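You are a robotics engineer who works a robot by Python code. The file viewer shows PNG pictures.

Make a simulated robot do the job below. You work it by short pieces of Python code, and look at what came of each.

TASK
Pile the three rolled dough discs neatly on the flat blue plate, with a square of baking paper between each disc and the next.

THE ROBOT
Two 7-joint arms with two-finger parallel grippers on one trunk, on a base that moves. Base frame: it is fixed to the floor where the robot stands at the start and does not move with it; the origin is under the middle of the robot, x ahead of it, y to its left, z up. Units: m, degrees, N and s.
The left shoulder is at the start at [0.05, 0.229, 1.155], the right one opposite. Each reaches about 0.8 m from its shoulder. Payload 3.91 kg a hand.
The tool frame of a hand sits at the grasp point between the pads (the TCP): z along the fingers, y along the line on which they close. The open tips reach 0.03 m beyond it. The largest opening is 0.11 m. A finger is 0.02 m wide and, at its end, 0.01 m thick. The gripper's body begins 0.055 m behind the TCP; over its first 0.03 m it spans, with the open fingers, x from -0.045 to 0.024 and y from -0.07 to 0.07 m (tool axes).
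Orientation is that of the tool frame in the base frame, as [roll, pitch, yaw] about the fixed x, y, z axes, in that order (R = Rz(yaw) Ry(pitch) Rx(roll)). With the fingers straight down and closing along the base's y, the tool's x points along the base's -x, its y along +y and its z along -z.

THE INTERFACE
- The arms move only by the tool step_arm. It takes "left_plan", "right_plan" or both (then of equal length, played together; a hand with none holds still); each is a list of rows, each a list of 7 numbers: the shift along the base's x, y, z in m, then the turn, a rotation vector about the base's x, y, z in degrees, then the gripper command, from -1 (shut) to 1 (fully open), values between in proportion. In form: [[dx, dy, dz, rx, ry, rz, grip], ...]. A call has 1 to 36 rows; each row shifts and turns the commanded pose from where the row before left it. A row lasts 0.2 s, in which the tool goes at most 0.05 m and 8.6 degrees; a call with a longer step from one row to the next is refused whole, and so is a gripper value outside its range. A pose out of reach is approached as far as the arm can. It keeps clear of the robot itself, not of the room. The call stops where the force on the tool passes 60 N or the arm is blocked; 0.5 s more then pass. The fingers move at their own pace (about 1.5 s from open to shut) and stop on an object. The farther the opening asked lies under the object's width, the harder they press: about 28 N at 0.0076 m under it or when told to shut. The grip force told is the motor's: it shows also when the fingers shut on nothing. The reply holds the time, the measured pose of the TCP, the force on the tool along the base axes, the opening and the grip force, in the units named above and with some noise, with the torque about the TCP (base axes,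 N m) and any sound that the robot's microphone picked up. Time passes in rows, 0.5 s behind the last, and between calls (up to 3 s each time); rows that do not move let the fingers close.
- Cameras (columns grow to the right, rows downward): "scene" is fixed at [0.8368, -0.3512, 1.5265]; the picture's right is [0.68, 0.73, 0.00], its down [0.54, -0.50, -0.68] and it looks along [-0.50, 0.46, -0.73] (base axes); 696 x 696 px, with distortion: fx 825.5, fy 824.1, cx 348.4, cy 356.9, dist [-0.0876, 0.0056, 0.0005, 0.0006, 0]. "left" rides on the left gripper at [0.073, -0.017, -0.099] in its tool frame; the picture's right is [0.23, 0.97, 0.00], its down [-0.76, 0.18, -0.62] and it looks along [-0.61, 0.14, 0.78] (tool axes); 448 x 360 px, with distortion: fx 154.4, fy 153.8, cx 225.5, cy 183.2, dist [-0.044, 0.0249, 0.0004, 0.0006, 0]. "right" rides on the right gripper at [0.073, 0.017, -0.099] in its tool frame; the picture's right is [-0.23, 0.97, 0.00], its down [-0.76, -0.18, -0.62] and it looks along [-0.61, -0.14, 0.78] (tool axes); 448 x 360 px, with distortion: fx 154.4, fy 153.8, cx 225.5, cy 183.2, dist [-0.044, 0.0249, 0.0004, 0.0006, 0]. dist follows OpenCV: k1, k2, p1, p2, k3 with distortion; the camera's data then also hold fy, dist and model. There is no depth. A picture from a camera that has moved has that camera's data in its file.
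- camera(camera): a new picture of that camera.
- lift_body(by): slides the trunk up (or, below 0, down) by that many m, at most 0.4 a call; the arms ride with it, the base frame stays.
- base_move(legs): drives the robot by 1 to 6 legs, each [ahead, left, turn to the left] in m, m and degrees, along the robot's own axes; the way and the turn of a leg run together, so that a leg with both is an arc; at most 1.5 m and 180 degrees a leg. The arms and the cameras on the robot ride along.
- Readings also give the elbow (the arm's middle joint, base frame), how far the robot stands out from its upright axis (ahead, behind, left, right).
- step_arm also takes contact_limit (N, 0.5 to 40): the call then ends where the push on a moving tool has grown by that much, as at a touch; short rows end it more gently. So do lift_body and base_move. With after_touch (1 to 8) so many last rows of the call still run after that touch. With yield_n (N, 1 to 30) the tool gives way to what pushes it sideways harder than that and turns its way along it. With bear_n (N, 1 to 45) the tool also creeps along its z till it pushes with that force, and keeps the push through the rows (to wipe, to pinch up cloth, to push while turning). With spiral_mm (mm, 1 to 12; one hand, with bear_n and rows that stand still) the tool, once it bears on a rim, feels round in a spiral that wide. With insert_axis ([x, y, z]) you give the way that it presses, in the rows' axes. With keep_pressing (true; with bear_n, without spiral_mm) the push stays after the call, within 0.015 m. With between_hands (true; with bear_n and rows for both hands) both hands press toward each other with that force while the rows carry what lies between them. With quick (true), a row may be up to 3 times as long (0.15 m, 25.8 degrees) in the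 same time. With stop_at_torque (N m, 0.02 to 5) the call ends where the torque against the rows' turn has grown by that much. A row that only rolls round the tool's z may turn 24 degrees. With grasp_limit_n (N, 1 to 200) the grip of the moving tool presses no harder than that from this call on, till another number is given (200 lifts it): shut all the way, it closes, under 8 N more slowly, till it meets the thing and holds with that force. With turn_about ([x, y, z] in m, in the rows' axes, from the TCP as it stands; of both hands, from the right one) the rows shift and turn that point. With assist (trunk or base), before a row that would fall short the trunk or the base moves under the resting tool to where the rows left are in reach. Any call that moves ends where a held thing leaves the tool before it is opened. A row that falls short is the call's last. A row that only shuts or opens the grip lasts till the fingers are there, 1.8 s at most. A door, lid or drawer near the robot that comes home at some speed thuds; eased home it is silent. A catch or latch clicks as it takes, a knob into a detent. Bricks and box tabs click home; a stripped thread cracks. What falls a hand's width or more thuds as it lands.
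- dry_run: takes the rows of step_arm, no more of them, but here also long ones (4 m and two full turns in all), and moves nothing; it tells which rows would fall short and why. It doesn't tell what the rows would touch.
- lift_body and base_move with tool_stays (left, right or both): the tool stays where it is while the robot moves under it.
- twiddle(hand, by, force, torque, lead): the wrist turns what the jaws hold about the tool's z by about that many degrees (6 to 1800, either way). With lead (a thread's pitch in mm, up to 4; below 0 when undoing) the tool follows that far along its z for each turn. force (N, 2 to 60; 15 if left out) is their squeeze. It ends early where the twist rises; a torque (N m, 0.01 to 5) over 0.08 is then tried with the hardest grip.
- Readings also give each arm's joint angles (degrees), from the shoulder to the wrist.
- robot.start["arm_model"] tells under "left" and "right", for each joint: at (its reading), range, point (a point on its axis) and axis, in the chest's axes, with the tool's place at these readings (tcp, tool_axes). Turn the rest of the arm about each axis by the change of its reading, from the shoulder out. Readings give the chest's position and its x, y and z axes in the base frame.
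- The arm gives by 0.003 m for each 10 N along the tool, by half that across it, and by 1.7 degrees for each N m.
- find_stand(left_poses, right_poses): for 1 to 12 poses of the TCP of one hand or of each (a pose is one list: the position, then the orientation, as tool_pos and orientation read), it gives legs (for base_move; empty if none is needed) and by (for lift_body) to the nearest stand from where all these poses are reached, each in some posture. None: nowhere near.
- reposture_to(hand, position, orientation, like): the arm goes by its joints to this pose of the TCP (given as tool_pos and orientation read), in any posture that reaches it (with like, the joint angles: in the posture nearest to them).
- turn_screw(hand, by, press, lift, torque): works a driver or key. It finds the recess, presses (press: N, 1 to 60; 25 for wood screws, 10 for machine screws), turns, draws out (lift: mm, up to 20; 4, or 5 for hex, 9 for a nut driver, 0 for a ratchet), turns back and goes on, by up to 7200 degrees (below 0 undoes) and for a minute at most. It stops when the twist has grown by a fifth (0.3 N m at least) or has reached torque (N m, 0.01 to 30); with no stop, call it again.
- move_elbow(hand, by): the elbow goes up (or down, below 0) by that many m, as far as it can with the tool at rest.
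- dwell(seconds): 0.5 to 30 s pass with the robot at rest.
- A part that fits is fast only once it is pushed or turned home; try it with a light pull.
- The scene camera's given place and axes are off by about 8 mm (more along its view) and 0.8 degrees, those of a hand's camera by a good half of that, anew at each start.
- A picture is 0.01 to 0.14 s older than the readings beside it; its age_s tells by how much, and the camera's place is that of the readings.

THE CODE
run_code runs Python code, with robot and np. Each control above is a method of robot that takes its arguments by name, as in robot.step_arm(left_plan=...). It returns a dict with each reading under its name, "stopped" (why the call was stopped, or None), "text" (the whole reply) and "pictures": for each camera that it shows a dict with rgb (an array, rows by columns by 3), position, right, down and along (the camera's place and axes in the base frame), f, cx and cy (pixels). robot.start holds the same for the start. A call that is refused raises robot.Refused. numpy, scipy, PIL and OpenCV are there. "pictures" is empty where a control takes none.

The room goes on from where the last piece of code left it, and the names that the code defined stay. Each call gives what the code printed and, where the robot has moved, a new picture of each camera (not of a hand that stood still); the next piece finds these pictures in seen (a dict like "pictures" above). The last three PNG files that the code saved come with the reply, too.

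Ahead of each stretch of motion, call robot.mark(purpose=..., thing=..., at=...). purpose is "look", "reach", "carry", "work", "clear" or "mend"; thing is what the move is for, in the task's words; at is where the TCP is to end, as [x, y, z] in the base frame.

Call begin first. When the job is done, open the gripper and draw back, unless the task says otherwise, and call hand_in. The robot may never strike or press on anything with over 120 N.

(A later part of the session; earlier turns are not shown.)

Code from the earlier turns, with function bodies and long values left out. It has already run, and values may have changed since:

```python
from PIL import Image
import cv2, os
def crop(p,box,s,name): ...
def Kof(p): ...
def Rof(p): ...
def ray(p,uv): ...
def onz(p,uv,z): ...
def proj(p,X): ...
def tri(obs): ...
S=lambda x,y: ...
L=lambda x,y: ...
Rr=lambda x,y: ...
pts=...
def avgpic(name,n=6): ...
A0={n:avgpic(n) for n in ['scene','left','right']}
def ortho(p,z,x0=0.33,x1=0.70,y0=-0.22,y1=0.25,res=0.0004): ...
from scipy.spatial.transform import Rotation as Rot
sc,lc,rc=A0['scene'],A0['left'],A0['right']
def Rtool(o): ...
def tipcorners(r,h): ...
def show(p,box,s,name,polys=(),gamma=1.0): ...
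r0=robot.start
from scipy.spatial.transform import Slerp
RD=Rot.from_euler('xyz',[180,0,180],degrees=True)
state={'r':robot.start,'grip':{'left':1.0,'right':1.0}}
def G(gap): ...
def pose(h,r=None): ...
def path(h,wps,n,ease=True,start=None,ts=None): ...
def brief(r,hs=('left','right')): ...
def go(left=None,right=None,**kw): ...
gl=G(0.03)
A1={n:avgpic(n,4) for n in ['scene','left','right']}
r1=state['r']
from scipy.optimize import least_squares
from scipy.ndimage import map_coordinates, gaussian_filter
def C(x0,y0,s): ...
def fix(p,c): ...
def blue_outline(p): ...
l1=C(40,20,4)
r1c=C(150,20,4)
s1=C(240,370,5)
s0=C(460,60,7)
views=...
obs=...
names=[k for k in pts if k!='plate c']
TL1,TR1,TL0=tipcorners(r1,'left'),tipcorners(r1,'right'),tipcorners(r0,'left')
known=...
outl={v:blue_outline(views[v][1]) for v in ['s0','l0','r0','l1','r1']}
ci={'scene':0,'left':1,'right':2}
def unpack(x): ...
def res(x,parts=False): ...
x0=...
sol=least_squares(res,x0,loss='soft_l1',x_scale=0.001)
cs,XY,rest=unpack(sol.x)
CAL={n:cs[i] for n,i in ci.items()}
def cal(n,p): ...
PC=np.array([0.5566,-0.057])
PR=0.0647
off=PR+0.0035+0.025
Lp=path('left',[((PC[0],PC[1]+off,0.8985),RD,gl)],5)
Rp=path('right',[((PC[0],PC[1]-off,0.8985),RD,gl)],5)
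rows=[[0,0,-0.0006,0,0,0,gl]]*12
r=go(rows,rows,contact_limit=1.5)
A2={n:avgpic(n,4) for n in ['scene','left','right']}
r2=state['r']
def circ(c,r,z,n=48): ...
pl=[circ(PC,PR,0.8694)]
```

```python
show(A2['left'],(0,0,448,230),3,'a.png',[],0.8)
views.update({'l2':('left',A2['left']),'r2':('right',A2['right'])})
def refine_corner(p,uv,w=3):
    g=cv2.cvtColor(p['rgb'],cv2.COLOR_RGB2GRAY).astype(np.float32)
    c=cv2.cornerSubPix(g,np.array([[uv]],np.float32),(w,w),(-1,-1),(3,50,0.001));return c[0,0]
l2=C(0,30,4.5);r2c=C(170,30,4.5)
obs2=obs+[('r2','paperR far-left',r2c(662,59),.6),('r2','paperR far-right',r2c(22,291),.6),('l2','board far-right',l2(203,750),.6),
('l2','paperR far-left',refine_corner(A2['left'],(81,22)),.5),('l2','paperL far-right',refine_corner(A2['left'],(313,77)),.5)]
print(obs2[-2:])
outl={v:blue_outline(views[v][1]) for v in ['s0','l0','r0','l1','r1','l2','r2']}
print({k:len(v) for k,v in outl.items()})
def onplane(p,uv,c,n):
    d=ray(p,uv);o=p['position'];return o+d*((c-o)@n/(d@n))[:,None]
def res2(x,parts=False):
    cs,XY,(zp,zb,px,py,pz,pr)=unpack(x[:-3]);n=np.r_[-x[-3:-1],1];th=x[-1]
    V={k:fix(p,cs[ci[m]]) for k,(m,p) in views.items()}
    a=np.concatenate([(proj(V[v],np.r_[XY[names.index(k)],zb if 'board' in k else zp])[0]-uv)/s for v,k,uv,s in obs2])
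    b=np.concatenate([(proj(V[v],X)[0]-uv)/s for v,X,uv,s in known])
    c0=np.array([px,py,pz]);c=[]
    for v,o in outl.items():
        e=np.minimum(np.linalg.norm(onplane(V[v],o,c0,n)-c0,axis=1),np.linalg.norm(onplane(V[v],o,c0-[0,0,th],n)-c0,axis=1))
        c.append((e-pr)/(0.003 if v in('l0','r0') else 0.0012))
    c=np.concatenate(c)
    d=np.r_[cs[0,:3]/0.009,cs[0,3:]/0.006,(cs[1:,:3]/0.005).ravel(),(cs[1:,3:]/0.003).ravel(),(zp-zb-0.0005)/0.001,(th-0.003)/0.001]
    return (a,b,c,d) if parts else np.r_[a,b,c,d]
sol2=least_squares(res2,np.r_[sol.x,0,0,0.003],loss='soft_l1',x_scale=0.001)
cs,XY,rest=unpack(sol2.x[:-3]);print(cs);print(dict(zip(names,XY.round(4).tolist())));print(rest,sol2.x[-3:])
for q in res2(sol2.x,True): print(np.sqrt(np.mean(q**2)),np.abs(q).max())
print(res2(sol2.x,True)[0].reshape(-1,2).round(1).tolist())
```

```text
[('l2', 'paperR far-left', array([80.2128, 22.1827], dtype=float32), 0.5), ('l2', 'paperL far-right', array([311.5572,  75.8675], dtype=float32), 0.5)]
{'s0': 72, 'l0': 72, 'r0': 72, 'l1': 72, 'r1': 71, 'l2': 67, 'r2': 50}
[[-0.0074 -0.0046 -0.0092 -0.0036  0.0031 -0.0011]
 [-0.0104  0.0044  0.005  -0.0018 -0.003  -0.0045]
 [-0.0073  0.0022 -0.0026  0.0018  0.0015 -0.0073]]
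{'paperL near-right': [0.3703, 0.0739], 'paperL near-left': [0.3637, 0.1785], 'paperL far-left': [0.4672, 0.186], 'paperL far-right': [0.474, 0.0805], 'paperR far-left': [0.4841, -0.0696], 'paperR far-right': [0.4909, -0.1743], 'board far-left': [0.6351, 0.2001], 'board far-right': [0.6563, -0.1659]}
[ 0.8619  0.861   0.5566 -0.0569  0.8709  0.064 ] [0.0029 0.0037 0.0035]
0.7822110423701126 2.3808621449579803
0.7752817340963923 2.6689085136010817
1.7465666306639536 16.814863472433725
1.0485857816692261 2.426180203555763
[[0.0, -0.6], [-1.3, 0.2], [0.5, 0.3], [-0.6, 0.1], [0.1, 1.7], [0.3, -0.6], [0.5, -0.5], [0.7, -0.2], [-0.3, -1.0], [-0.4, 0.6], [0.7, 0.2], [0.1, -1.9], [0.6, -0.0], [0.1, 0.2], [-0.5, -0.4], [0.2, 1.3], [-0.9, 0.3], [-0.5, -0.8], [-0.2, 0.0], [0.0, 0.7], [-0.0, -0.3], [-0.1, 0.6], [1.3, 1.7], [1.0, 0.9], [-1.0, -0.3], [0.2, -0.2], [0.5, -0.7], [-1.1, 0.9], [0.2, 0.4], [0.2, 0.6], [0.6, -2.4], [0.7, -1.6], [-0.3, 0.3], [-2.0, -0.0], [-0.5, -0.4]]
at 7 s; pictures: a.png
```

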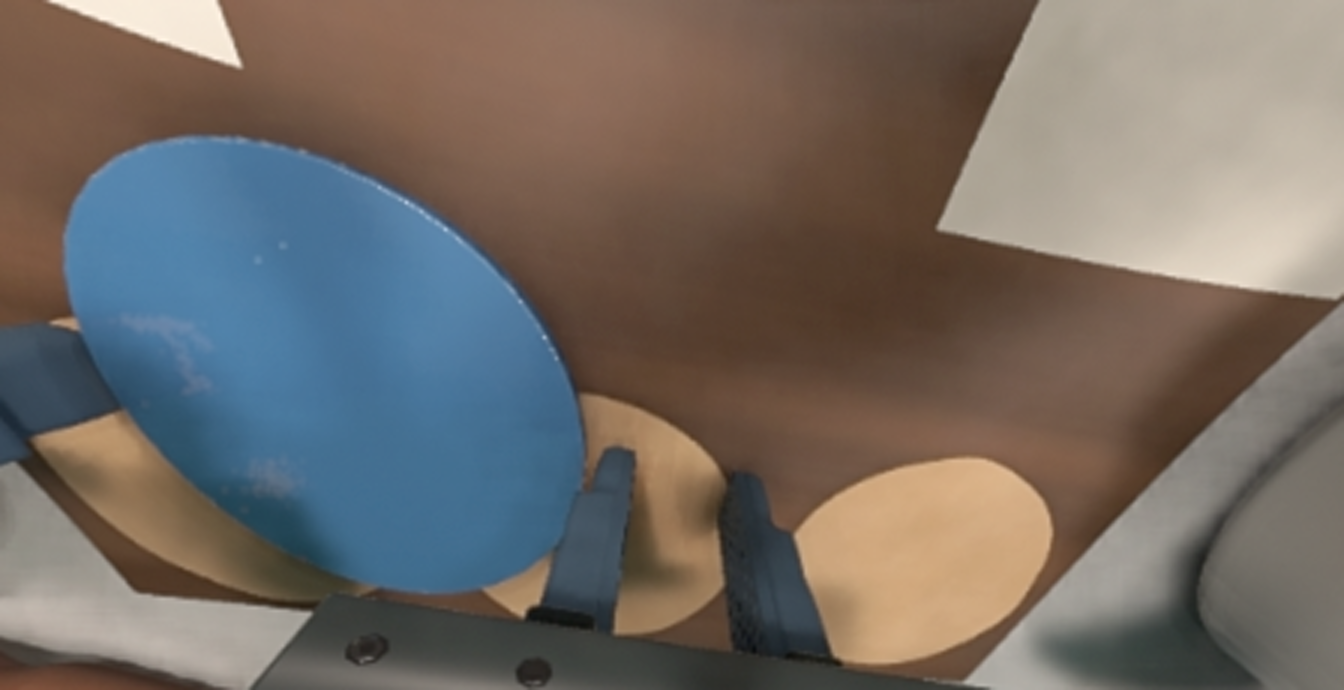

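```python
CAL={n:cs[i] for n,i in ci.items()}
robot.mark(purpose='reach',thing='flat blue plate',at=[0.5566,0.032,0.894])
Lr=[[0,-0.0005,0.0008,0,0,0,gl],[0,-0.0015,0,0,0,0,gl],[0,-0.0012,0,0,0,0,gl]]
Rr_=[[0,0.0005,0.001,0,0,0,gl],[0,0.0015,0,0,0,0,gl],[0,0.0008,0,0,0,0,gl]]
r=go(Lr,Rr_)
mid=(pose('left')[0]-pose('right')[0])/2+[0,0,-0.025]
z=[[0,0,0,0,0,0,gl]]*4
r=go(z,z,between_hands=True,bear_n=6,turn_about=mid.tolist()); print(r['text'])
```

```text
t 8.1 stopped None
  left [0.557, 0.0323, 0.8946] [-179.9, 0.2, -179.8] F [0.1, -0.1, -0.2] M [0.01, -0.04, 0.01] gap 0.0297 0.0
  right [0.5545, -0.1483, 0.8943] [179.7, 0.3, -180.0] F [-0.1, -0.5, 0.5] M [0.01, -0.03, 0.03] gap 0.0304 0.1
t 9.1 stopped None
  left [0.5572, 0.0314, 0.8947] [179.7, 0.2, -179.7] F [-1.0, 4.6, 0.5] M [0.11, 0.06, -0.04] gap 0.0288 0.1
  right [0.5552, -0.1448, 0.8954] [-179.9, 0.3, 179.8] F [-0.7, -5.3, 0.6] M [-0.1, 0.0, -0.04] gap 0.0296 0.0
  ! left_mean force: [-0.49, 3.07, 0.65]
  ! right_mean force: [0.01, -3.46, 0.43]
time_s: 9.1
left_tool_pos: [0.5572, 0.0314, 0.8947]
left_orientation: [179.7, 0.2, -179.7]
left_ft_force: [-1.0, 4.6, 0.5]
left_mean force: [-0.49, 3.07, 0.65]
left_moment: [0.11, 0.06, -0.04]
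left_finger_gap: 0.0288
left_finger_force: 0.1
left_joint angles: [85.6, 7.8, -97.4, 59.6, -90.0, 80.9, -127.7]
left_elbow: [0.3583, 0.2548, 1.1309]
right_tool_pos: [0.5552, -0.1448, 0.8954]
right_orientation: [-179.9, 0.3, 179.8]
right_ft_force: [-0.7, -5.3, 0.6]
right_mean force: [0.01, -3.46, 0.43]
right_moment: [-0.1, 0.0, -0.04]
right_finger_gap: 0.0296
right_finger_force: 0.0
right_joint angles: [83.8, 25.9, -93.6, 72.0, -93.6, 82.1, -133.2]
right_elbow: [0.3372, -0.3478, 1.1255]
left joints allow a turn about the tool's z of: [40.0, -300.0]
right joints allow a turn about the tool's z of: [300.0, -30.0]
trunk travel left (down, up): [-0.379, 0.124]
robot x, y, heading: [-0.0025, 0.0017, 0.4]
stands out: [0.604, 0.295, 0.318, 0.411]
chest position: [0.0001, -0.0009, 1.1584]
chest axes: [[1.0, 0.0, 0.0003], [0.0, 1.0, 0.0], [-0.0003, 0.0, 1.0]]
at 9 s; pictures: scene, right, left
```

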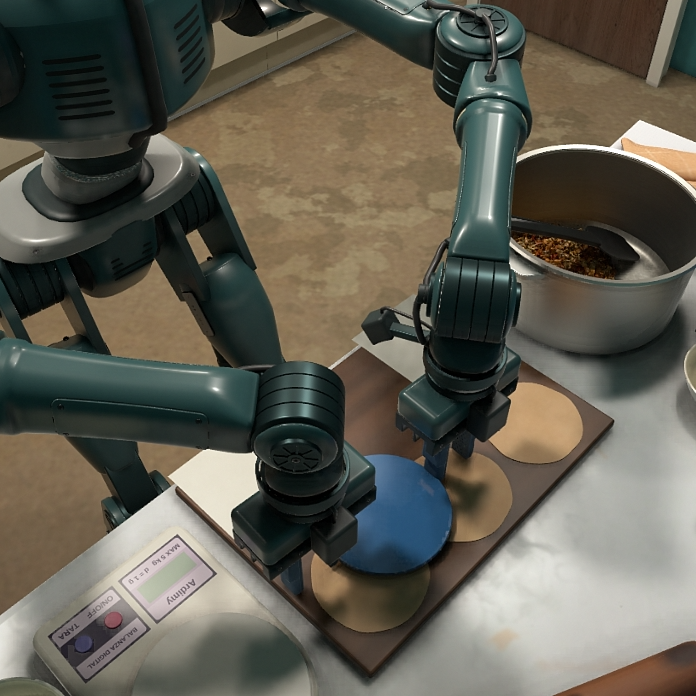

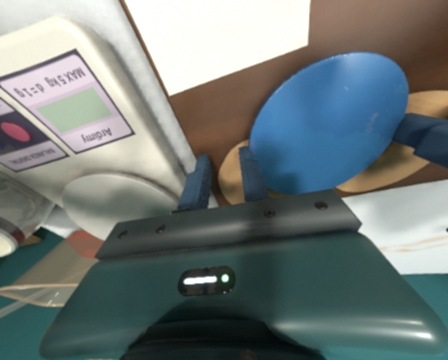

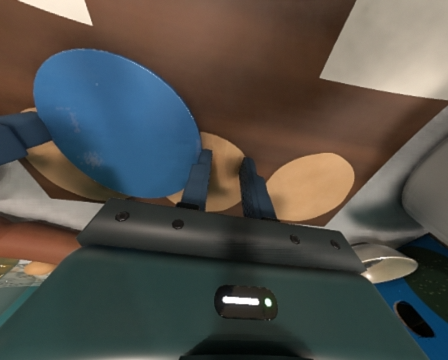

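```python
robot.mark(purpose='carry',thing='flat blue plate',at=[0.455,0.091,0.893])
mid=(pose('left')[0]-pose('right')[0])/2+[0,0,-0.025]
z=[[0,0,d,0,0,0,gl] for d in (0.001,0.002,0.003,0.004,0.003)]
r=go(z,z,between_hands=True,bear_n=7,turn_about=mid.tolist())
```

```text
t 10.5 stopped None
  left [0.5571, 0.0299, 0.9063] [179.7, 0.1, 179.9] F [-0.7, 6.2, -0.6] M [0.23, 0.0, -0.04] gap 0.0286 0.0
  right [0.5553, -0.1442, 0.9061] [-179.8, 0.2, 179.7] F [-0.1, -6.4, -0.7] M [-0.21, 0.04, -0.04] gap 0.0291 0.0
at 11 s; pictures: scene, right, left
```

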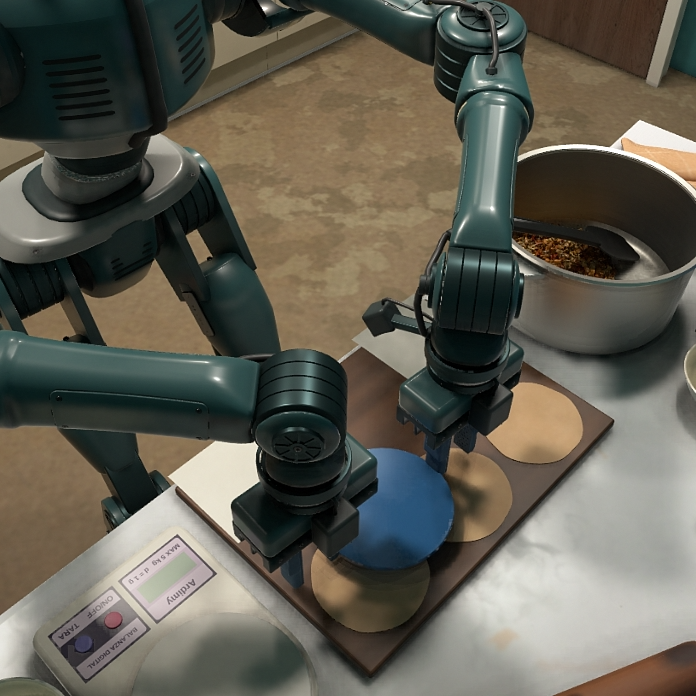

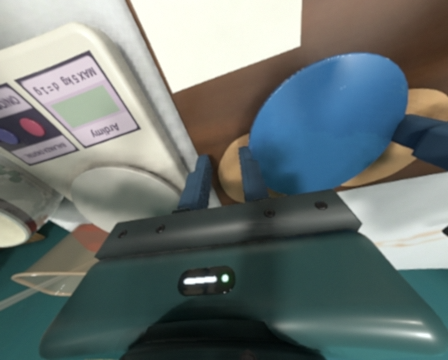

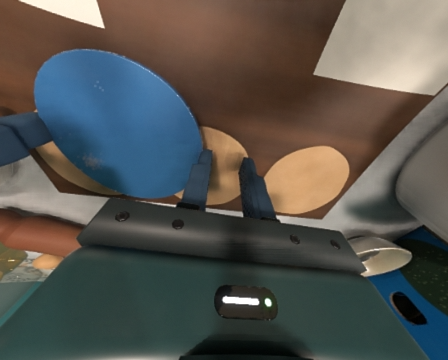

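```python
mid=(pose('left')[0]-pose('right')[0])/2+[0,0,-0.025]
p0=pose('right')[0]
sh=np.array([-0.1016,0.060,0])
rows=path('right',[(p0+sh*0.5+[0,0,0.002],None,None),(p0+sh*0.93+[0,0,-0.002],None,None),(p0+sh+[0,0,-0.009],None,None)],13)
rows=[w[:3]+[0,0,0,gl] for w in rows]
r=go(rows,rows,between_hands=True,bear_n=7,turn_about=mid.tolist())
if r['stopped'] is None:
    z=[[0,0,-0.0007,0,0,0,gl]]*10
    r=go(z,z,between_hands=True,bear_n=7,turn_about=mid.tolist(),contact_limit=1.5)
```

```text
t 13.5 stopped None
  left [0.456, 0.0893, 0.8978] [179.7, 0.1, 179.8] F [-1.0, 6.8, -0.8] M [0.23, -0.05, -0.02] gap 0.0286 0.1
  right [0.4528, -0.0834, 0.8967] [-179.7, 0.2, 179.8] F [0.5, -5.4, -0.5] M [-0.23, 0.01, -0.03] gap 0.0291 0.1
t 15.8 stopped stopped in row 9 (left hand): the force on the tool changed by as much as was asked; the commanded pose now lies on the row's line, as far along as the tool got
  left [0.4559, 0.0905, 0.8934] [179.4, 0.0, 179.9] F [-0.2, 2.9, 0.0] M [0.06, -0.02, 0.0] gap 0.0292 0.0
  right [0.4539, -0.0848, 0.8937] [-179.4, 0.3, 179.7] F [0.7, -3.1, 0.6] M [-0.05, 0.0, 0.0] gap 0.03 0.1
at 16 s; pictures: scene, right, left
```

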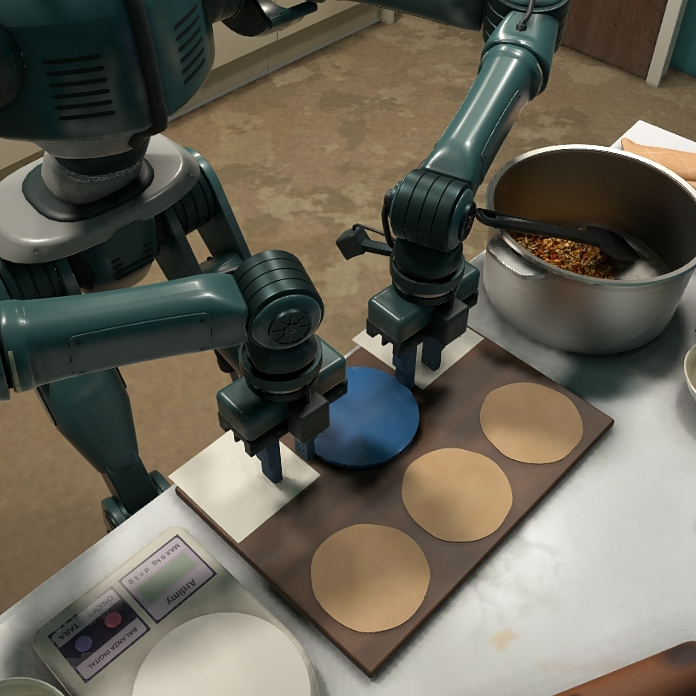

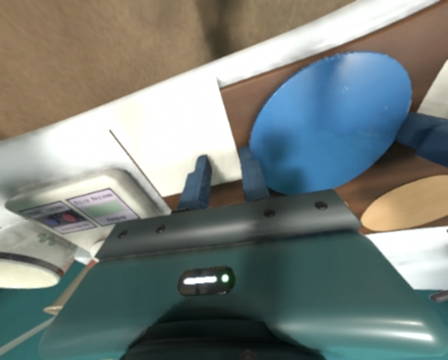

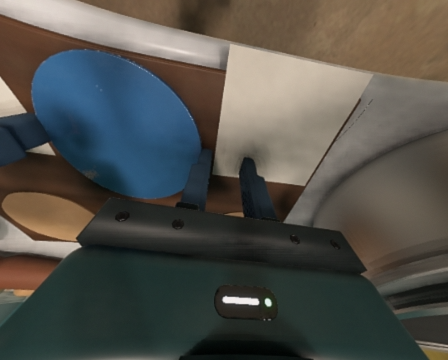

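```python
A3={n:avgpic(n,4) for n in ['scene','left','right']}
O=ortho(cal('scene',A3['scene']),0.8635)
Image.fromarray(O).save('a.png')
def px2w(c,rw): return np.array([0.70-rw*0.0004,0.25-c*0.0004])
def disc_outline(p,c,z,r0=0.04,r1=0.062):
    out=[]
    im=p['rgb'].astype(float)[...,1]
    rr=np.linspace(r0,r1,111)
    for a in np.linspace(0,2*np.pi,180,endpoint=False):
        X=np.c_[c[0]+rr*np.cos(a),c[1]+rr*np.sin(a),np.full(len(rr),z)]
        uv=proj(p,X);v=map_coordinates(im,[uv[:,1],uv[:,0]],order=3)
        g=gaussian_filter(np.gradient(v),2);out.append(rr[np.argmin(g)])
    return np.array(out)
ps=cal('scene',A3['scene'])
D={}
for k,c in {'L':(0.577,0.133),'M':(0.585,0.012),'R':(0.592,-0.107)}.items():
    c=np.array(c)
    for it in range(2):
        ro=disc_outline(ps,c,0.8635);F=np.fft.rfft(ro)/90
        c=c+[F[1].real,-F[1].imag]
    D[k]=c
    print(k,c,ro.mean(),(np.abs(F[2:30])*1000).round(2))
for h,y,sg in (('right',-0.122,1),('left',0.126,-1)):
  for pitch in (15,30,45):
    for side in (1,-1):
        zt=np.array([np.cos(np.radians(pitch)),0,-np.sin(np.radians(pitch))]);xt=np.array([0,side,0.]);yt=np.cross(zt,xt)
        Rt=Rot.from_matrix(np.c_[xt,yt,zt]);p=np.array([0.385,y,0.862])-0.03*zt
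        p0,R0=pose(h)
        rows=[list(np.r_[0,0,0.06,0,0,0,0]),list(np.r_[p-p0-[0.05,0,0.04],(Rt*R0.inv()).as_rotvec(degrees=True),0]),[0.05,0,-0.02,0,0,0,0]]
        print(h,pitch,side,robot.dry_run(**{h+'_plan':rows})['text'][:400])
```

```text
L [0.5783 0.1318] 0.05247444444444444 [0.09 0.62 0.04 0.01 0.06 0.53 0.06 0.02 0.05 0.21 0.05 0.01 0.02 0.03 0.02 0.03 0.02 0.   0.03 0.01 0.01 0.01 0.01 0.02 0.02 0.01 0.03 0.02]
M [0.5859 0.0121] 0.052460000000000014 [0.11 0.72 0.05 0.04 0.03 0.46 0.04 0.02 0.01 0.16 0.04 0.   0.01 0.03 0.05 0.05 0.03 0.   0.03 0.02 0.01 0.02 0.01 0.01 0.01 0.02 0.02 0.02]
R [ 0.5934 -0.1076] 0.0524088888888889 [0.06 0.85 0.03 0.01 0.03 0.36 0.01 0.04 0.01 0.13 0.02 0.02 0.01 0.   0.01 0.02 0.03 0.01 0.02 0.03 0.01 0.01 0.02 0.03 0.01 0.03 0.02 0.  ]
right 15 1 right hand would fall short: row 2, 3 (row 2: joint 4, 5 at its end (1 is at the shoulder); short by 0.07 m and 47.0 degrees; another posture of the arm reaches the last pose; with assist the robot looks for a place from which the rows are in reach)
right 15 -1 right hand would fall short: row 2, 3 (row 2: the arm would meet the robot's body; short by 0.027 m and 19.0 degrees; another posture of the arm reaches the last pose; with assist the robot looks for a place from which the rows are in reach)
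right 30 1 right hand would fall short: row 2, 3 (row 2: joint 4 at its end (1 is at the shoulder); short by 0.053 m and 34.0 degrees; another posture of the arm reaches the last pose; with assist the robot looks for a place from which the rows are in reach)
right 30 -1 right hand would fall short: row 2, 3 (row 2: joint 4 at its end (1 is at the shoulder); short by 0.015 m and 10.0 degrees; another posture of the arm reaches the last pose; with assist the robot looks for a place from which the rows are in reach)
right 45 1 right hand would fall short: row 2 (row 2: joint 4 at its end (1 is at the shoulder); short by 0.035 m and 21.0 degrees; another posture of the arm reaches the last pose; with assist the robot looks for a place from which the rows are in reach)
right 45 -1 right hand would fall short: row 2 (row 2: joint 4 at its end (1 is at the shoulder); short by 0.018 m and 11.0 degrees; another posture of the arm reaches the last pose; with assist the robot looks for a place from which the rows are in reach)
left 15 1 left hand would fall short: row 2, 3 (row 2: joint 3 at its end (1 is at the shoulder); short by 0.028 m and 19.0 degrees; another posture of the arm reaches the last pose; with assist the robot looks for a place from which the rows are in reach)
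left 15 -1 left hand would fall short: row 2, 3 (row 2: joint 4, 5 at its end (1 is at the shoulder); short by 0.071 m and 47.0 degrees; another posture of the arm reaches the last pose; with assist the robot looks for a place from which the rows are in reach)
left 30 1 left hand would fall short: row 2, 3 (row 2: joint 4 at its end (1 is at the shoulder); short by 0.019 m and 12.0 degrees; another posture of the arm reaches the last pose; with assist the robot looks for a place from which the rows are in reach)
left 30 -1 left hand would fall short: row 2, 3 (row 2: joint 4 at its end (1 is at the shoulder); short by 0.055 m and 35.0 degrees; another posture of the arm reaches the last pose; with assist the robot looks for a place from which the rows are in reach)
left 45 1 left hand would fall short: row 2 (row 2: joint 4 at its end (1 is at the shoulder); short by 0.021 m and 13.0 degrees; another posture of the arm reaches the last pose; with assist the robot looks for a place from which the rows are in reach)
left 45 -1 left hand would fall short: row 2, 3 (row 2: joint 4 at its end (1 is at the shoulder); short by 0.037 m and 23.0 degrees; another posture of the arm reaches the last pose; with assist the robot looks for a place from which the rows are in reach)
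at 16 s; pictures: scene, a.png
```

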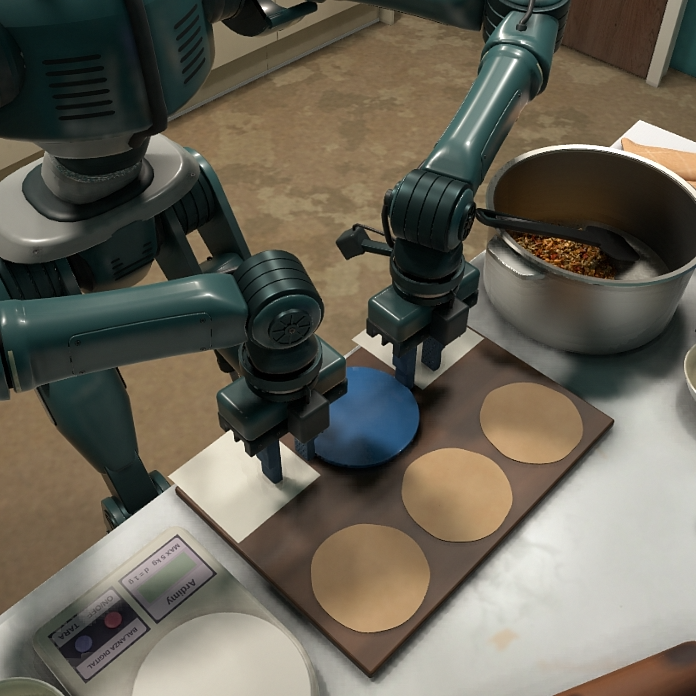

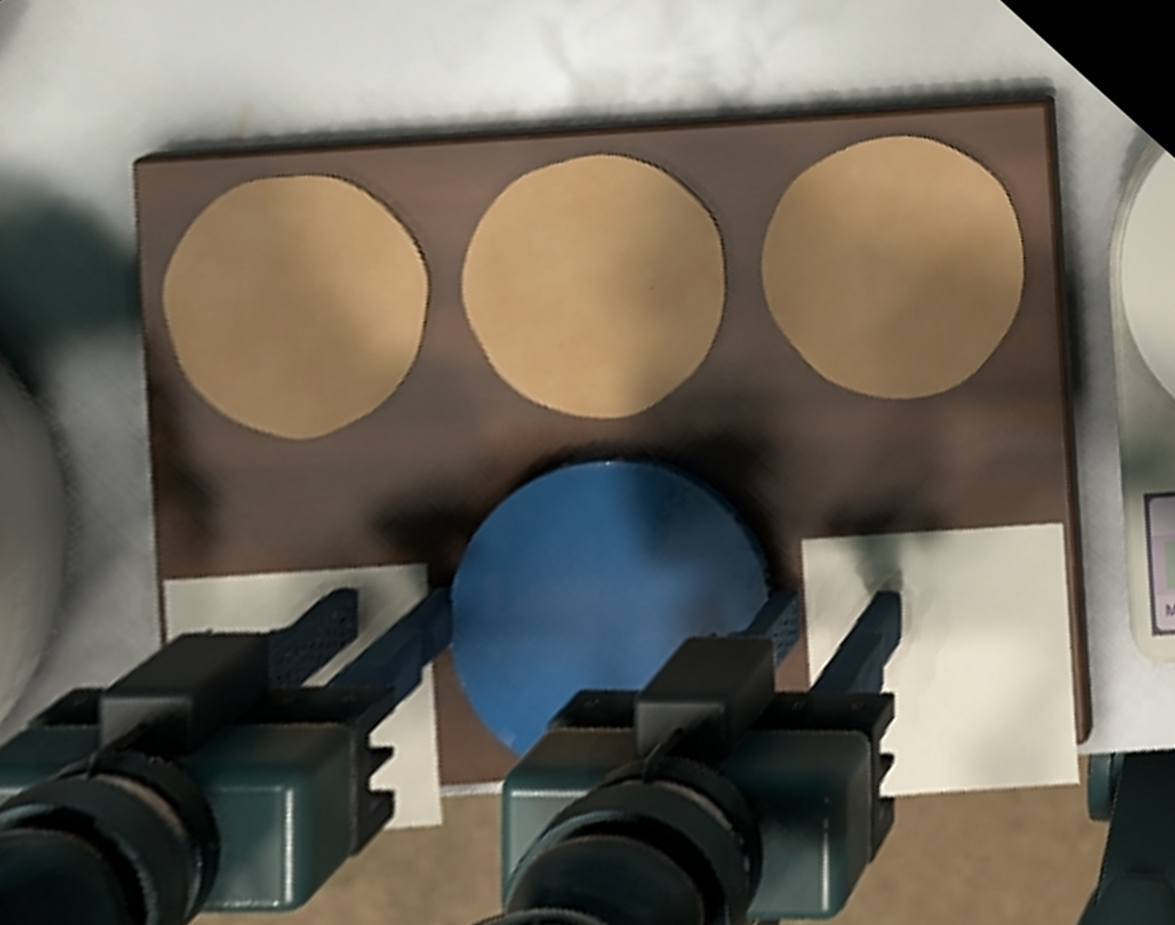

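```python
AM=robot.start['arm_model']
def fk(h,q,chest=np.array([0,0,1.155])):
    m=AM[h];R=np.eye(3);t=np.zeros(3);ptsj=[]
    for i in range(7):
        a=np.array(m['axis'][i]);p=np.array(m['point'][i])
        ptsj.append(R@p+t+chest)
        Ri=Rot.from_rotvec(a/np.linalg.norm(a)*np.radians(q[i]-m['at'][i])).as_matrix()
        t=R@(p-Ri@p)+t;R=R@Ri
    return R@np.array(m['tcp'])+t+chest,Rot.from_matrix(R@np.array(m['tool_axes']).T),np.array(ptsj)
for h in ('left','right'):
    p,R,_=fk(h,state['r'][h+'_joint angles'],np.array(state['r']['chest position']));print(p,R.as_euler('xyz',degrees=True),state['r'][h+'_tool_pos'],state['r'][h+'_joint angles'])
def ik(h,p,R,q0,chest=np.array([0,0,1.155]),wm=1e-4):
    rg=np.array(AM[h]['range']);mid=rg.mean(1);hw=(rg[:,1]-rg[:,0])/2
    def f(q):
        a,b,_=fk(h,q,chest);return np.r_[(a-p)*10,(b*R.inv()).as_rotvec()*2,0.02*((q-mid)/hw)**4,wm*(q-q0)]
    s=least_squares(f,np.clip(q0,rg[:,0]+1,rg[:,1]-1),bounds=(rg[:,0],rg[:,1]),max_nfev=60)
    return s.x,np.linalg.norm(s.fun[:6])
def Rside(pitch,yaw,side):
    zt=np.array([np.cos(np.radians(pitch)),0,-np.sin(np.radians(pitch))]);xt=np.array([0,side,0.]);yt=np.cross(zt,xt)
    return Rot.from_euler('z',yaw,degrees=True)*Rot.from_matrix(np.c_[xt,yt,zt])
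q0=np.array(state['r']['right_joint angles'])
for yaw in (4,25,45):
  for side in (1,-1):
    Rt=Rside(15,yaw,side)
    for tip in ([0.396,-0.128,0.862],[0.42,0.0,0.885],[0.378,0.126,0.862]):
        p=np.array(tip)-Rt.apply([0,0,0.03]);q,e=ik('right',p,Rt,q0)
        J=fk('right',q)[2]
        print(yaw,side,tip,q.round(0),round(e,3),'elbow',J[3].round(2),'wrist',J[5].round(2))
```

```text
[0.4558 0.0902 0.8929] [179.3059  -0.0052 179.845 ] [0.4559, 0.0905, 0.8934] [86.9, 28.0, -99.6, 96.6, -94.3, 80.0, -110.9]
[ 0.4541 -0.0861  0.8931] [-179.2895    0.2547  179.6652] [0.4539, -0.0848, 0.8937] [83.4, 27.6, -95.1, 96.7, -97.3, 83.2, -109.8]
4 1 [0.396, -0.128, 0.862] [ -39.  -23.   -8.  132. -164.   22. -130.] 0.032 elbow [-0.11 -0.11  0.92] wrist [ 0.18 -0.15  0.92]
4 1 [0.42, 0.0, 0.885] [  94.  -11. -141.  120. -162.  108.   59.] 0.001 elbow [ 0.35 -0.16  1.16] wrist [ 0.21 -0.01  0.94]
4 1 [0.378, 0.126, 0.862] [  78.  -23. -129.   99. -164.  111.   43.] 0.039 elbow [ 0.32 -0.09  1.08] wrist [0.17 0.11 0.92]
4 -1 [0.396, -0.128, 0.862] [  92.    2. -147.  132. -164.  114. -117.] 0.42 elbow [ 0.36 -0.23  1.15] wrist [ 0.19 -0.09  0.95]
4 -1 [0.42, 0.0, 0.885] [  96.  -13. -142.  120. -159.  106. -117.] 0.001 elbow [ 0.35 -0.15  1.17] wrist [ 0.21 -0.01  0.94]
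4 -1 [0.378, 0.126, 0.862] [  78.  -23. -129.   99. -164.  111. -137.] 0.038 elbow [ 0.32 -0.09  1.08] wrist [0.17 0.11 0.92]
25 1 [0.396, -0.128, 0.862] [ -31.    4.   -4.  133. -143.   32. -126.] 0.0 elbow [-0.09 -0.25  0.88] wrist [ 0.2  -0.22  0.92]
25 1 [0.42, 0.0, 0.885] [ -29.  -23.  -18.  126. -164.   36. -136.] 0.027 elbow [-0.07 -0.1   0.9 ] wrist [ 0.23 -0.09  0.94]
25 1 [0.378, 0.126, 0.862] [ -34.  -23.  -33.  110. -164.   13. -141.] 0.288 elbow [-0.09 -0.1   0.91] wrist [0.18 0.01 0.89]
25 -1 [0.396, -0.128, 0.862] [ 102.    3. -147.  138. -164.  101. -124.] 0.976 elbow [ 0.36 -0.23  1.2 ] wrist [ 0.19 -0.11  0.98]
25 -1 [0.42, 0.0, 0.885] [ 108.  -15. -147.  127. -164.   93. -115.] 0.385 elbow [ 0.34 -0.14  1.23] wrist [ 0.22 -0.05  0.97]
25 -1 [0.378, 0.126, 0.862] [  95.  -23. -138.  112. -164.   94. -128.] 0.196 elbow [ 0.33 -0.1   1.16] wrist [0.19 0.05 0.94]
45 1 [0.396, -0.128, 0.862] [ -17.   49.  -20.  126. -119.   14. -117.] 0.0 elbow [ 0.01 -0.46  0.95] wrist [ 0.25 -0.28  0.92]
45 1 [0.42, 0.0, 0.885] [ -11.   10.  -23.  125. -146.   41. -118.] 0.0 elbow [ 0.01 -0.27  0.85] wrist [ 0.27 -0.15  0.94]
45 1 [0.378, 0.126, 0.862] [ -21.  -13.  -33.  115. -164.   35. -129.] 0.001 elbow [-0.04 -0.15  0.87] wrist [ 0.23 -0.02  0.92]
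45 -1 [0.396, -0.128, 0.862] [ 113.   48. -143.  135. -164.   34. -172.] 1.262 elbow [ 0.25 -0.45  1.23] wrist [ 0.3  -0.21  1.05]
45 -1 [0.42, 0.0, 0.885] [ 118.  -18. -147.  130. -164.   81. -117.] 0.924 elbow [ 0.32 -0.12  1.27] wrist [ 0.22 -0.05  1.  ]
45 -1 [0.378, 0.126, 0.862] [ 107.  -23. -139.  117. -164.   77. -127.] 0.608 elbow [ 0.32 -0.1   1.22] wrist [0.21 0.02 0.97]
at 16 s; pictures: none, as the robot has not moved
```

```python
def dry(h,wps,**kw):
    p0,R0=pose(h);rows=[]
    for p,R in wps:
        rows.append(list(map(float,np.r_[np.array(p)-p0,(R*R0.inv()).as_rotvec(degrees=True),0])));p0,R0=np.array(p),R
    return robot.dry_run(**{h+'_plan':rows})['text']
def tcp(tip,R): return np.array(tip)-R.apply([0,0,0.03])
for yaw in (35,45,55):
 for pitch in (10,25,40):
  for side in (1,-1):
    Rt=Rside(pitch,yaw,side);Rp_=Rside(35,yaw,side)
    g=tcp([0.396,-0.14,0.862],Rt)
    wps=[(pose('right')[0]+[0,0,0.05],pose('right')[1]),(g-Rt.apply([0,0,0.04])+[0,0,0.05],Rt),(g-Rt.apply([0,0,0.04]),Rt),(g,Rt),(g+[0,0,0.06],Rt),(tcp([0.417,-0.01,0.885],Rp_),Rp_)]
    print(yaw,pitch,side,dry('right',wps)[:170])
```

```text
35 10 1 right hand would fall short: row 6 (row 6: joint 5 at its end (1 is at the shoulder); short by 0.041 m and 7.0 degrees; another posture of the arm reaches the last pose; 
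35 10 -1 right hand would fall short: row 2, 3, 4, 5, 6 (row 2: joint 3, 4, 5 at its end (1 is at the shoulder); short by 0.062 m and 57.0 degrees; another posture of the arm reac
35 25 1 right hand would fall short: row 2, 3, 6 (row 2: joint 4 at its end (1 is at the shoulder); short by 0.027 m and 15.0 degrees; another posture of the arm reaches the last
35 25 -1 right hand would fall short: row 2, 3, 4, 5, 6 (row 2: joint 4 at its end (1 is at the shoulder); short by 0.054 m and 50.0 degrees; another posture of the arm reaches th
35 40 1 right hand would fall short: row 2, 3, 6 (row 2: joint 4 at its end (1 is at the shoulder); short by 0.021 m and 11.0 degrees; another posture of the arm reaches the last
35 40 -1 right hand would fall short: row 2, 3, 4, 5, 6 (row 2: joint 4 at its end (1 is at the shoulder); short by 0.038 m and 36.0 degrees; another posture of the arm reaches th
45 10 1 every row is in reach
45 10 -1 right hand would fall short: row 2, 3, 4, 5, 6 (row 2: joint 4, 5 at its end (1 is at the shoulder); short by 0.069 m and 67.0 degrees; another posture of the arm reaches
45 25 1 every row is in reach
45 25 -1 right hand would fall short: row 2, 3, 4, 5, 6 (row 2: joint 4 at its end (1 is at the shoulder); short by 0.053 m and 51.0 degrees; another posture of the arm reaches th
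45 40 1 every row is in reach
45 40 -1 right hand would fall short: row 2, 3, 4, 5, 6 (row 2: joint 4, 7 at its end (1 is at the shoulder); short by 0.031 m and 30.0 degrees; another posture of the arm reaches
55 10 1 every row is in reach
55 10 -1 right hand would fall short: row 2, 3, 4, 5, 6 (row 2: joint 5 at its end (1 is at the shoulder); short by 0.072 m and 74.0 degrees; another posture of the arm reaches th
55 25 1 every row is in reach
55 25 -1 right hand would fall short: row 2, 3, 4, 5, 6 (row 2: joint 4, 5, 7 at its end (1 is at the shoulder); short by 0.042 m and 45.0 degrees; another posture of the arm reac
55 40 1 every row is in reach
55 40 -1 right hand would fall short: row 2, 3, 4, 5, 6 (row 2: joint 3, 7 at its end (1 is at the shoulder); short by 0.033 m and 36.0 degrees; another posture of the arm reaches
at 16 s; pictures: scene
```

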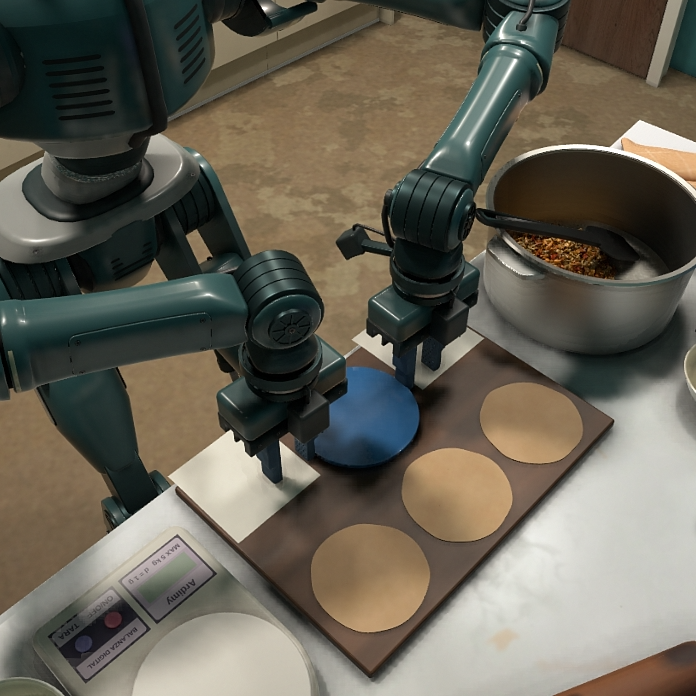

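```python
robot.mark(purpose='clear',thing='flat blue plate',at=[0.456,0.094,0.91])
Lr=[[0,0.002,0,0,0,0,gl],[0,0.0015,0.003,0,0,0,gl],[0.001,0.0005,0.012,0,0,0,gl]]
Rr_=[[0,-0.002,0,0,0,0,gl],[0,-0.0015,0.003,0,0,0,gl],[0,-0.0005,0.012,0,0,0,gl]]
r=go(Lr,Rr_)
g36=G(0.036)
Rg=Rside(15,48,1)
hoverR=tcp([0.365,-0.175,0.915],Rg)
Lp=path('left',[((0.50,0.10,0.93),RD,g36),((0.570,0.1085,0.915),RD,g36),((D['L'][0],0.109,0.899),RD,g36)],18)
pR,RR=pose('right');half=Slerp([0,1],Rot.concatenate([RR,Rg]))(0.45)
Rp=path('right',[((0.39,-0.15,0.965),half,gl),(hoverR,Rg,G(0.024))],18,ts=[0.45,1])
print(np.abs(np.array(Rp)[:,3:6]).max(),np.linalg.norm(np.array(Rp)[:,3:6],axis=1).max())
def lowest(h,rows):
    p,R=pose(h);out=[]
    B=np.array([[x,y,z] for x in(-.045,.024) for y in(-.07,.07) for z in(-.055,-.11)]+[[x,y,.03] for x in(-.01,.01) for y in(-.03,.03)]+[[.095,y,z] for y in (-.04,.04) for z in(-.08,-.12)])
    for w in rows:
        p=p+w[:3];R=Rot.from_rotvec(w[3:6],degrees=True)*R;X=p+R.apply(B);m=X[:,0]>0.36
        out.append(round(X[m,2].min(),3) if m.any() else None)
    return out
print(lowest('right',Rp))
t=robot.dry_run(left_plan=Lp,right_plan=Rp)['text'];print(t)
if t.startswith('every'):
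    robot.mark(purpose='reach',thing='first dough disc',at=[D['L'][0],0.109,0.894])
    r=go(Lp,Rp);print(r['right_joint angles'],r['right_elbow'],r['chest position'])
```

```text
t 16.7 stopped None
  left [0.4564, 0.0952, 0.9075] [179.8, 0.0, 179.7] F [0.5, 0.2, 0.4] M [-0.01, -0.01, 0.0] gap 0.0297 0.1
  right [0.4535, -0.0881, 0.9091] [-179.7, 0.3, 179.8] F [-0.5, -0.2, 0.1] M [0.01, 0.01, 0.0] gap 0.0306 0.1
5.441616745921182 6.411705050910263
[np.float64(0.883), np.float64(0.889), np.float64(0.896), np.float64(0.903), np.float64(0.91), np.float64(0.916), np.float64(0.921), np.float64(0.923), np.float64(0.922), np.float64(0.92), np.float64(0.918), np.float64(0.914), np.float64(0.912), np.float64(0.906), np.float64(0.901), np.float64(0.895), np.float64(0.89), np.float64(0.886)]
every row is in reach
t 23.3 stopped None
  left [0.5783, 0.1086, 0.8998] [179.8, -0.1, 179.8] F [0.1, 0.3, 0.4] M [-0.01, 0.01, 0.0] gap 0.0355 0.1
  right [0.3458, -0.1965, 0.9213] [104.7, 0.0, 138.1] F [0.2, -0.6, -0.4] M [-0.03, 0.0, -0.01] gap 0.0244 0.0
[-35.3, 57.3, 2.4, 133.6, -80.8, 16.5, -146.1] [-0.0314, -0.4919, 1.0114] [-0.0003, -0.0001, 1.1599]
at 23 s; pictures: scene, right, left
```

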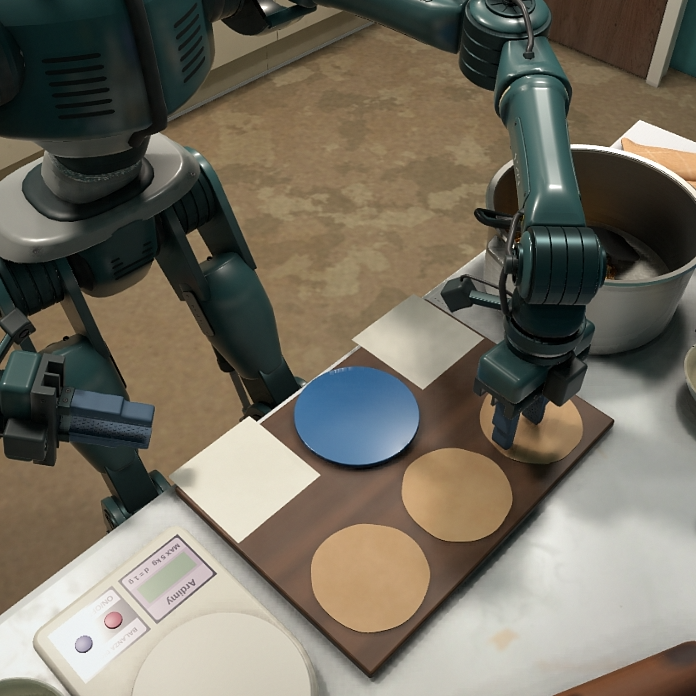

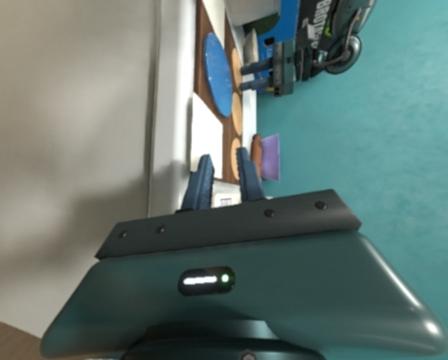

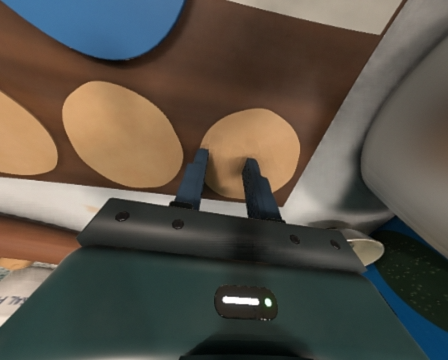

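```python
robot.mark(purpose='reach',thing='first dough disc',at=[D['L'][0],0.109,0.893])
rows=[[0,0,-0.002,0,0,0,g36]]+[[0,0,-0.0006,0,0,0,g36]]*14
r=go(rows,contact_limit=1.5)
if r['stopped']:
    rows=[[0,0,0,0,0,0,g36]]*3+[[0,0,0,0,0,0,G(g)] for g in (0.032,0.028,0.024,0.020,0.016,0.012)]+[[0,0,0,0,0,0,G(0.012)]]
    r=go(rows,bear_n=3)
    a=avgpic('left',2);s=avgpic('scene',2)
    show(a,(170,90,330,220),7,'a.png',[],0.8);show(s,(450,360,610,480),7,'b.png',[],0.8)
```

```text
t 25.9 stopped stopped in row 11 (left hand): the force on the tool changed by as much as was asked; the commanded pose now lies on the row's line, as far along as the tool got
  left [0.5771, 0.1063, 0.8927] [179.8, -0.1, 179.8] F [-0.1, 0.1, 0.1] M [0.01, -0.01, -0.02] gap 0.0355 0.1
t 28.2 stopped None
  left [0.5769, 0.1061, 0.8926] [179.9, 0.1, -180.0] F [-0.1, 0.0, 1.9] M [0.02, 0.0, 0.03] gap 0.0115 0.7
  ! left_mean force: [-0.23, -0.04, 3.03]
  ! right_mean force: [-0.22, 0.09, 0.14]
at 28 s; pictures: scene, left, a.png, b.png
```

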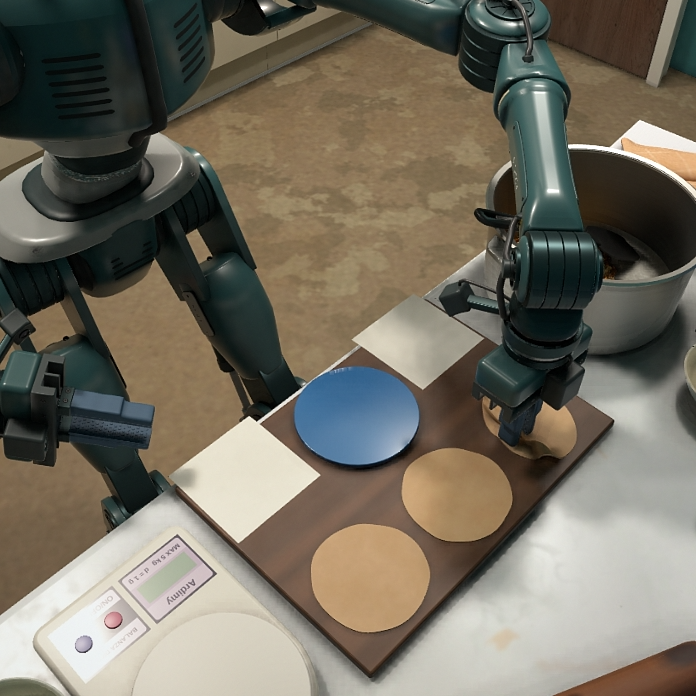

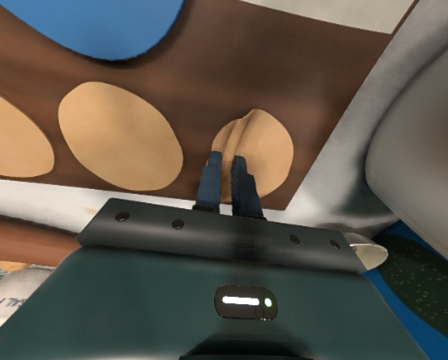

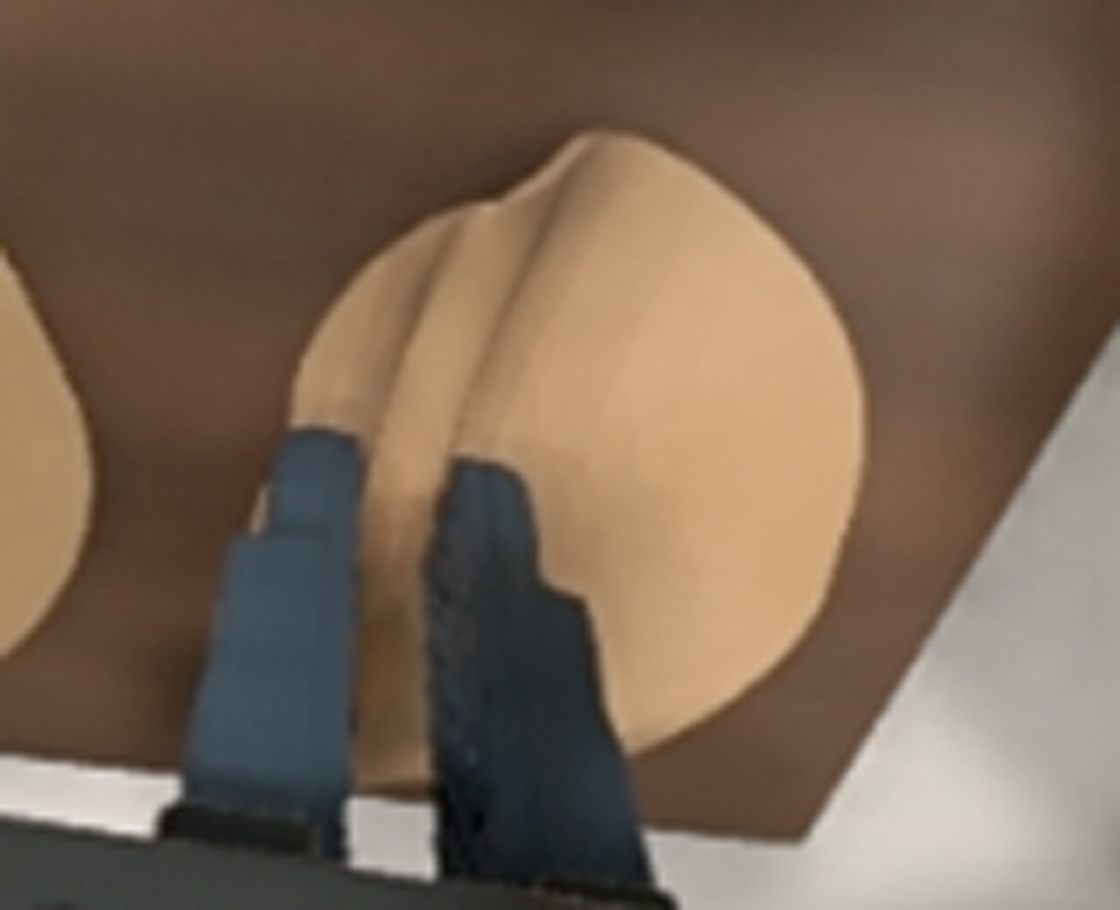

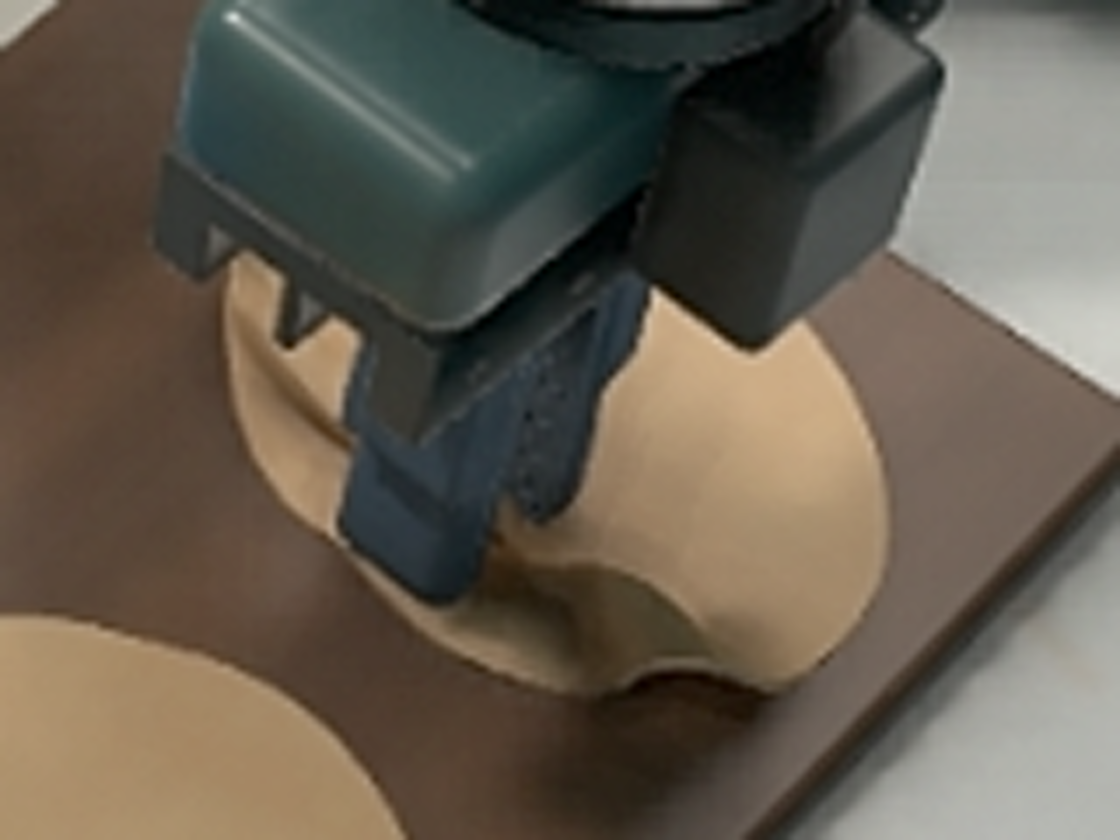

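```python
rows=[[0,0,0,0,0,0,G(g)] for g in (0.0085,0.005,0.005)]
r=go(rows)
a=avgpic('left',2);s=avgpic('scene',2)
show(a,(170,90,330,220),7,'a.png',[],0.8);show(s,(450,360,610,480),7,'b.png',[],0.8)
```

```text
t 29.4 stopped None
  left [0.577, 0.1062, 0.8925] [179.7, 0.2, -180.0] F [-0.1, 1.0, 4.2] M [-0.01, 0.01, 0.01] gap 0.0056 2.6
  ! left_mean force: [-0.19, 0.54, 3.63]
  ! right_mean force: [0.24, -0.17, 0.16]
at 29 s; pictures: scene, left, a.png, b.png
```

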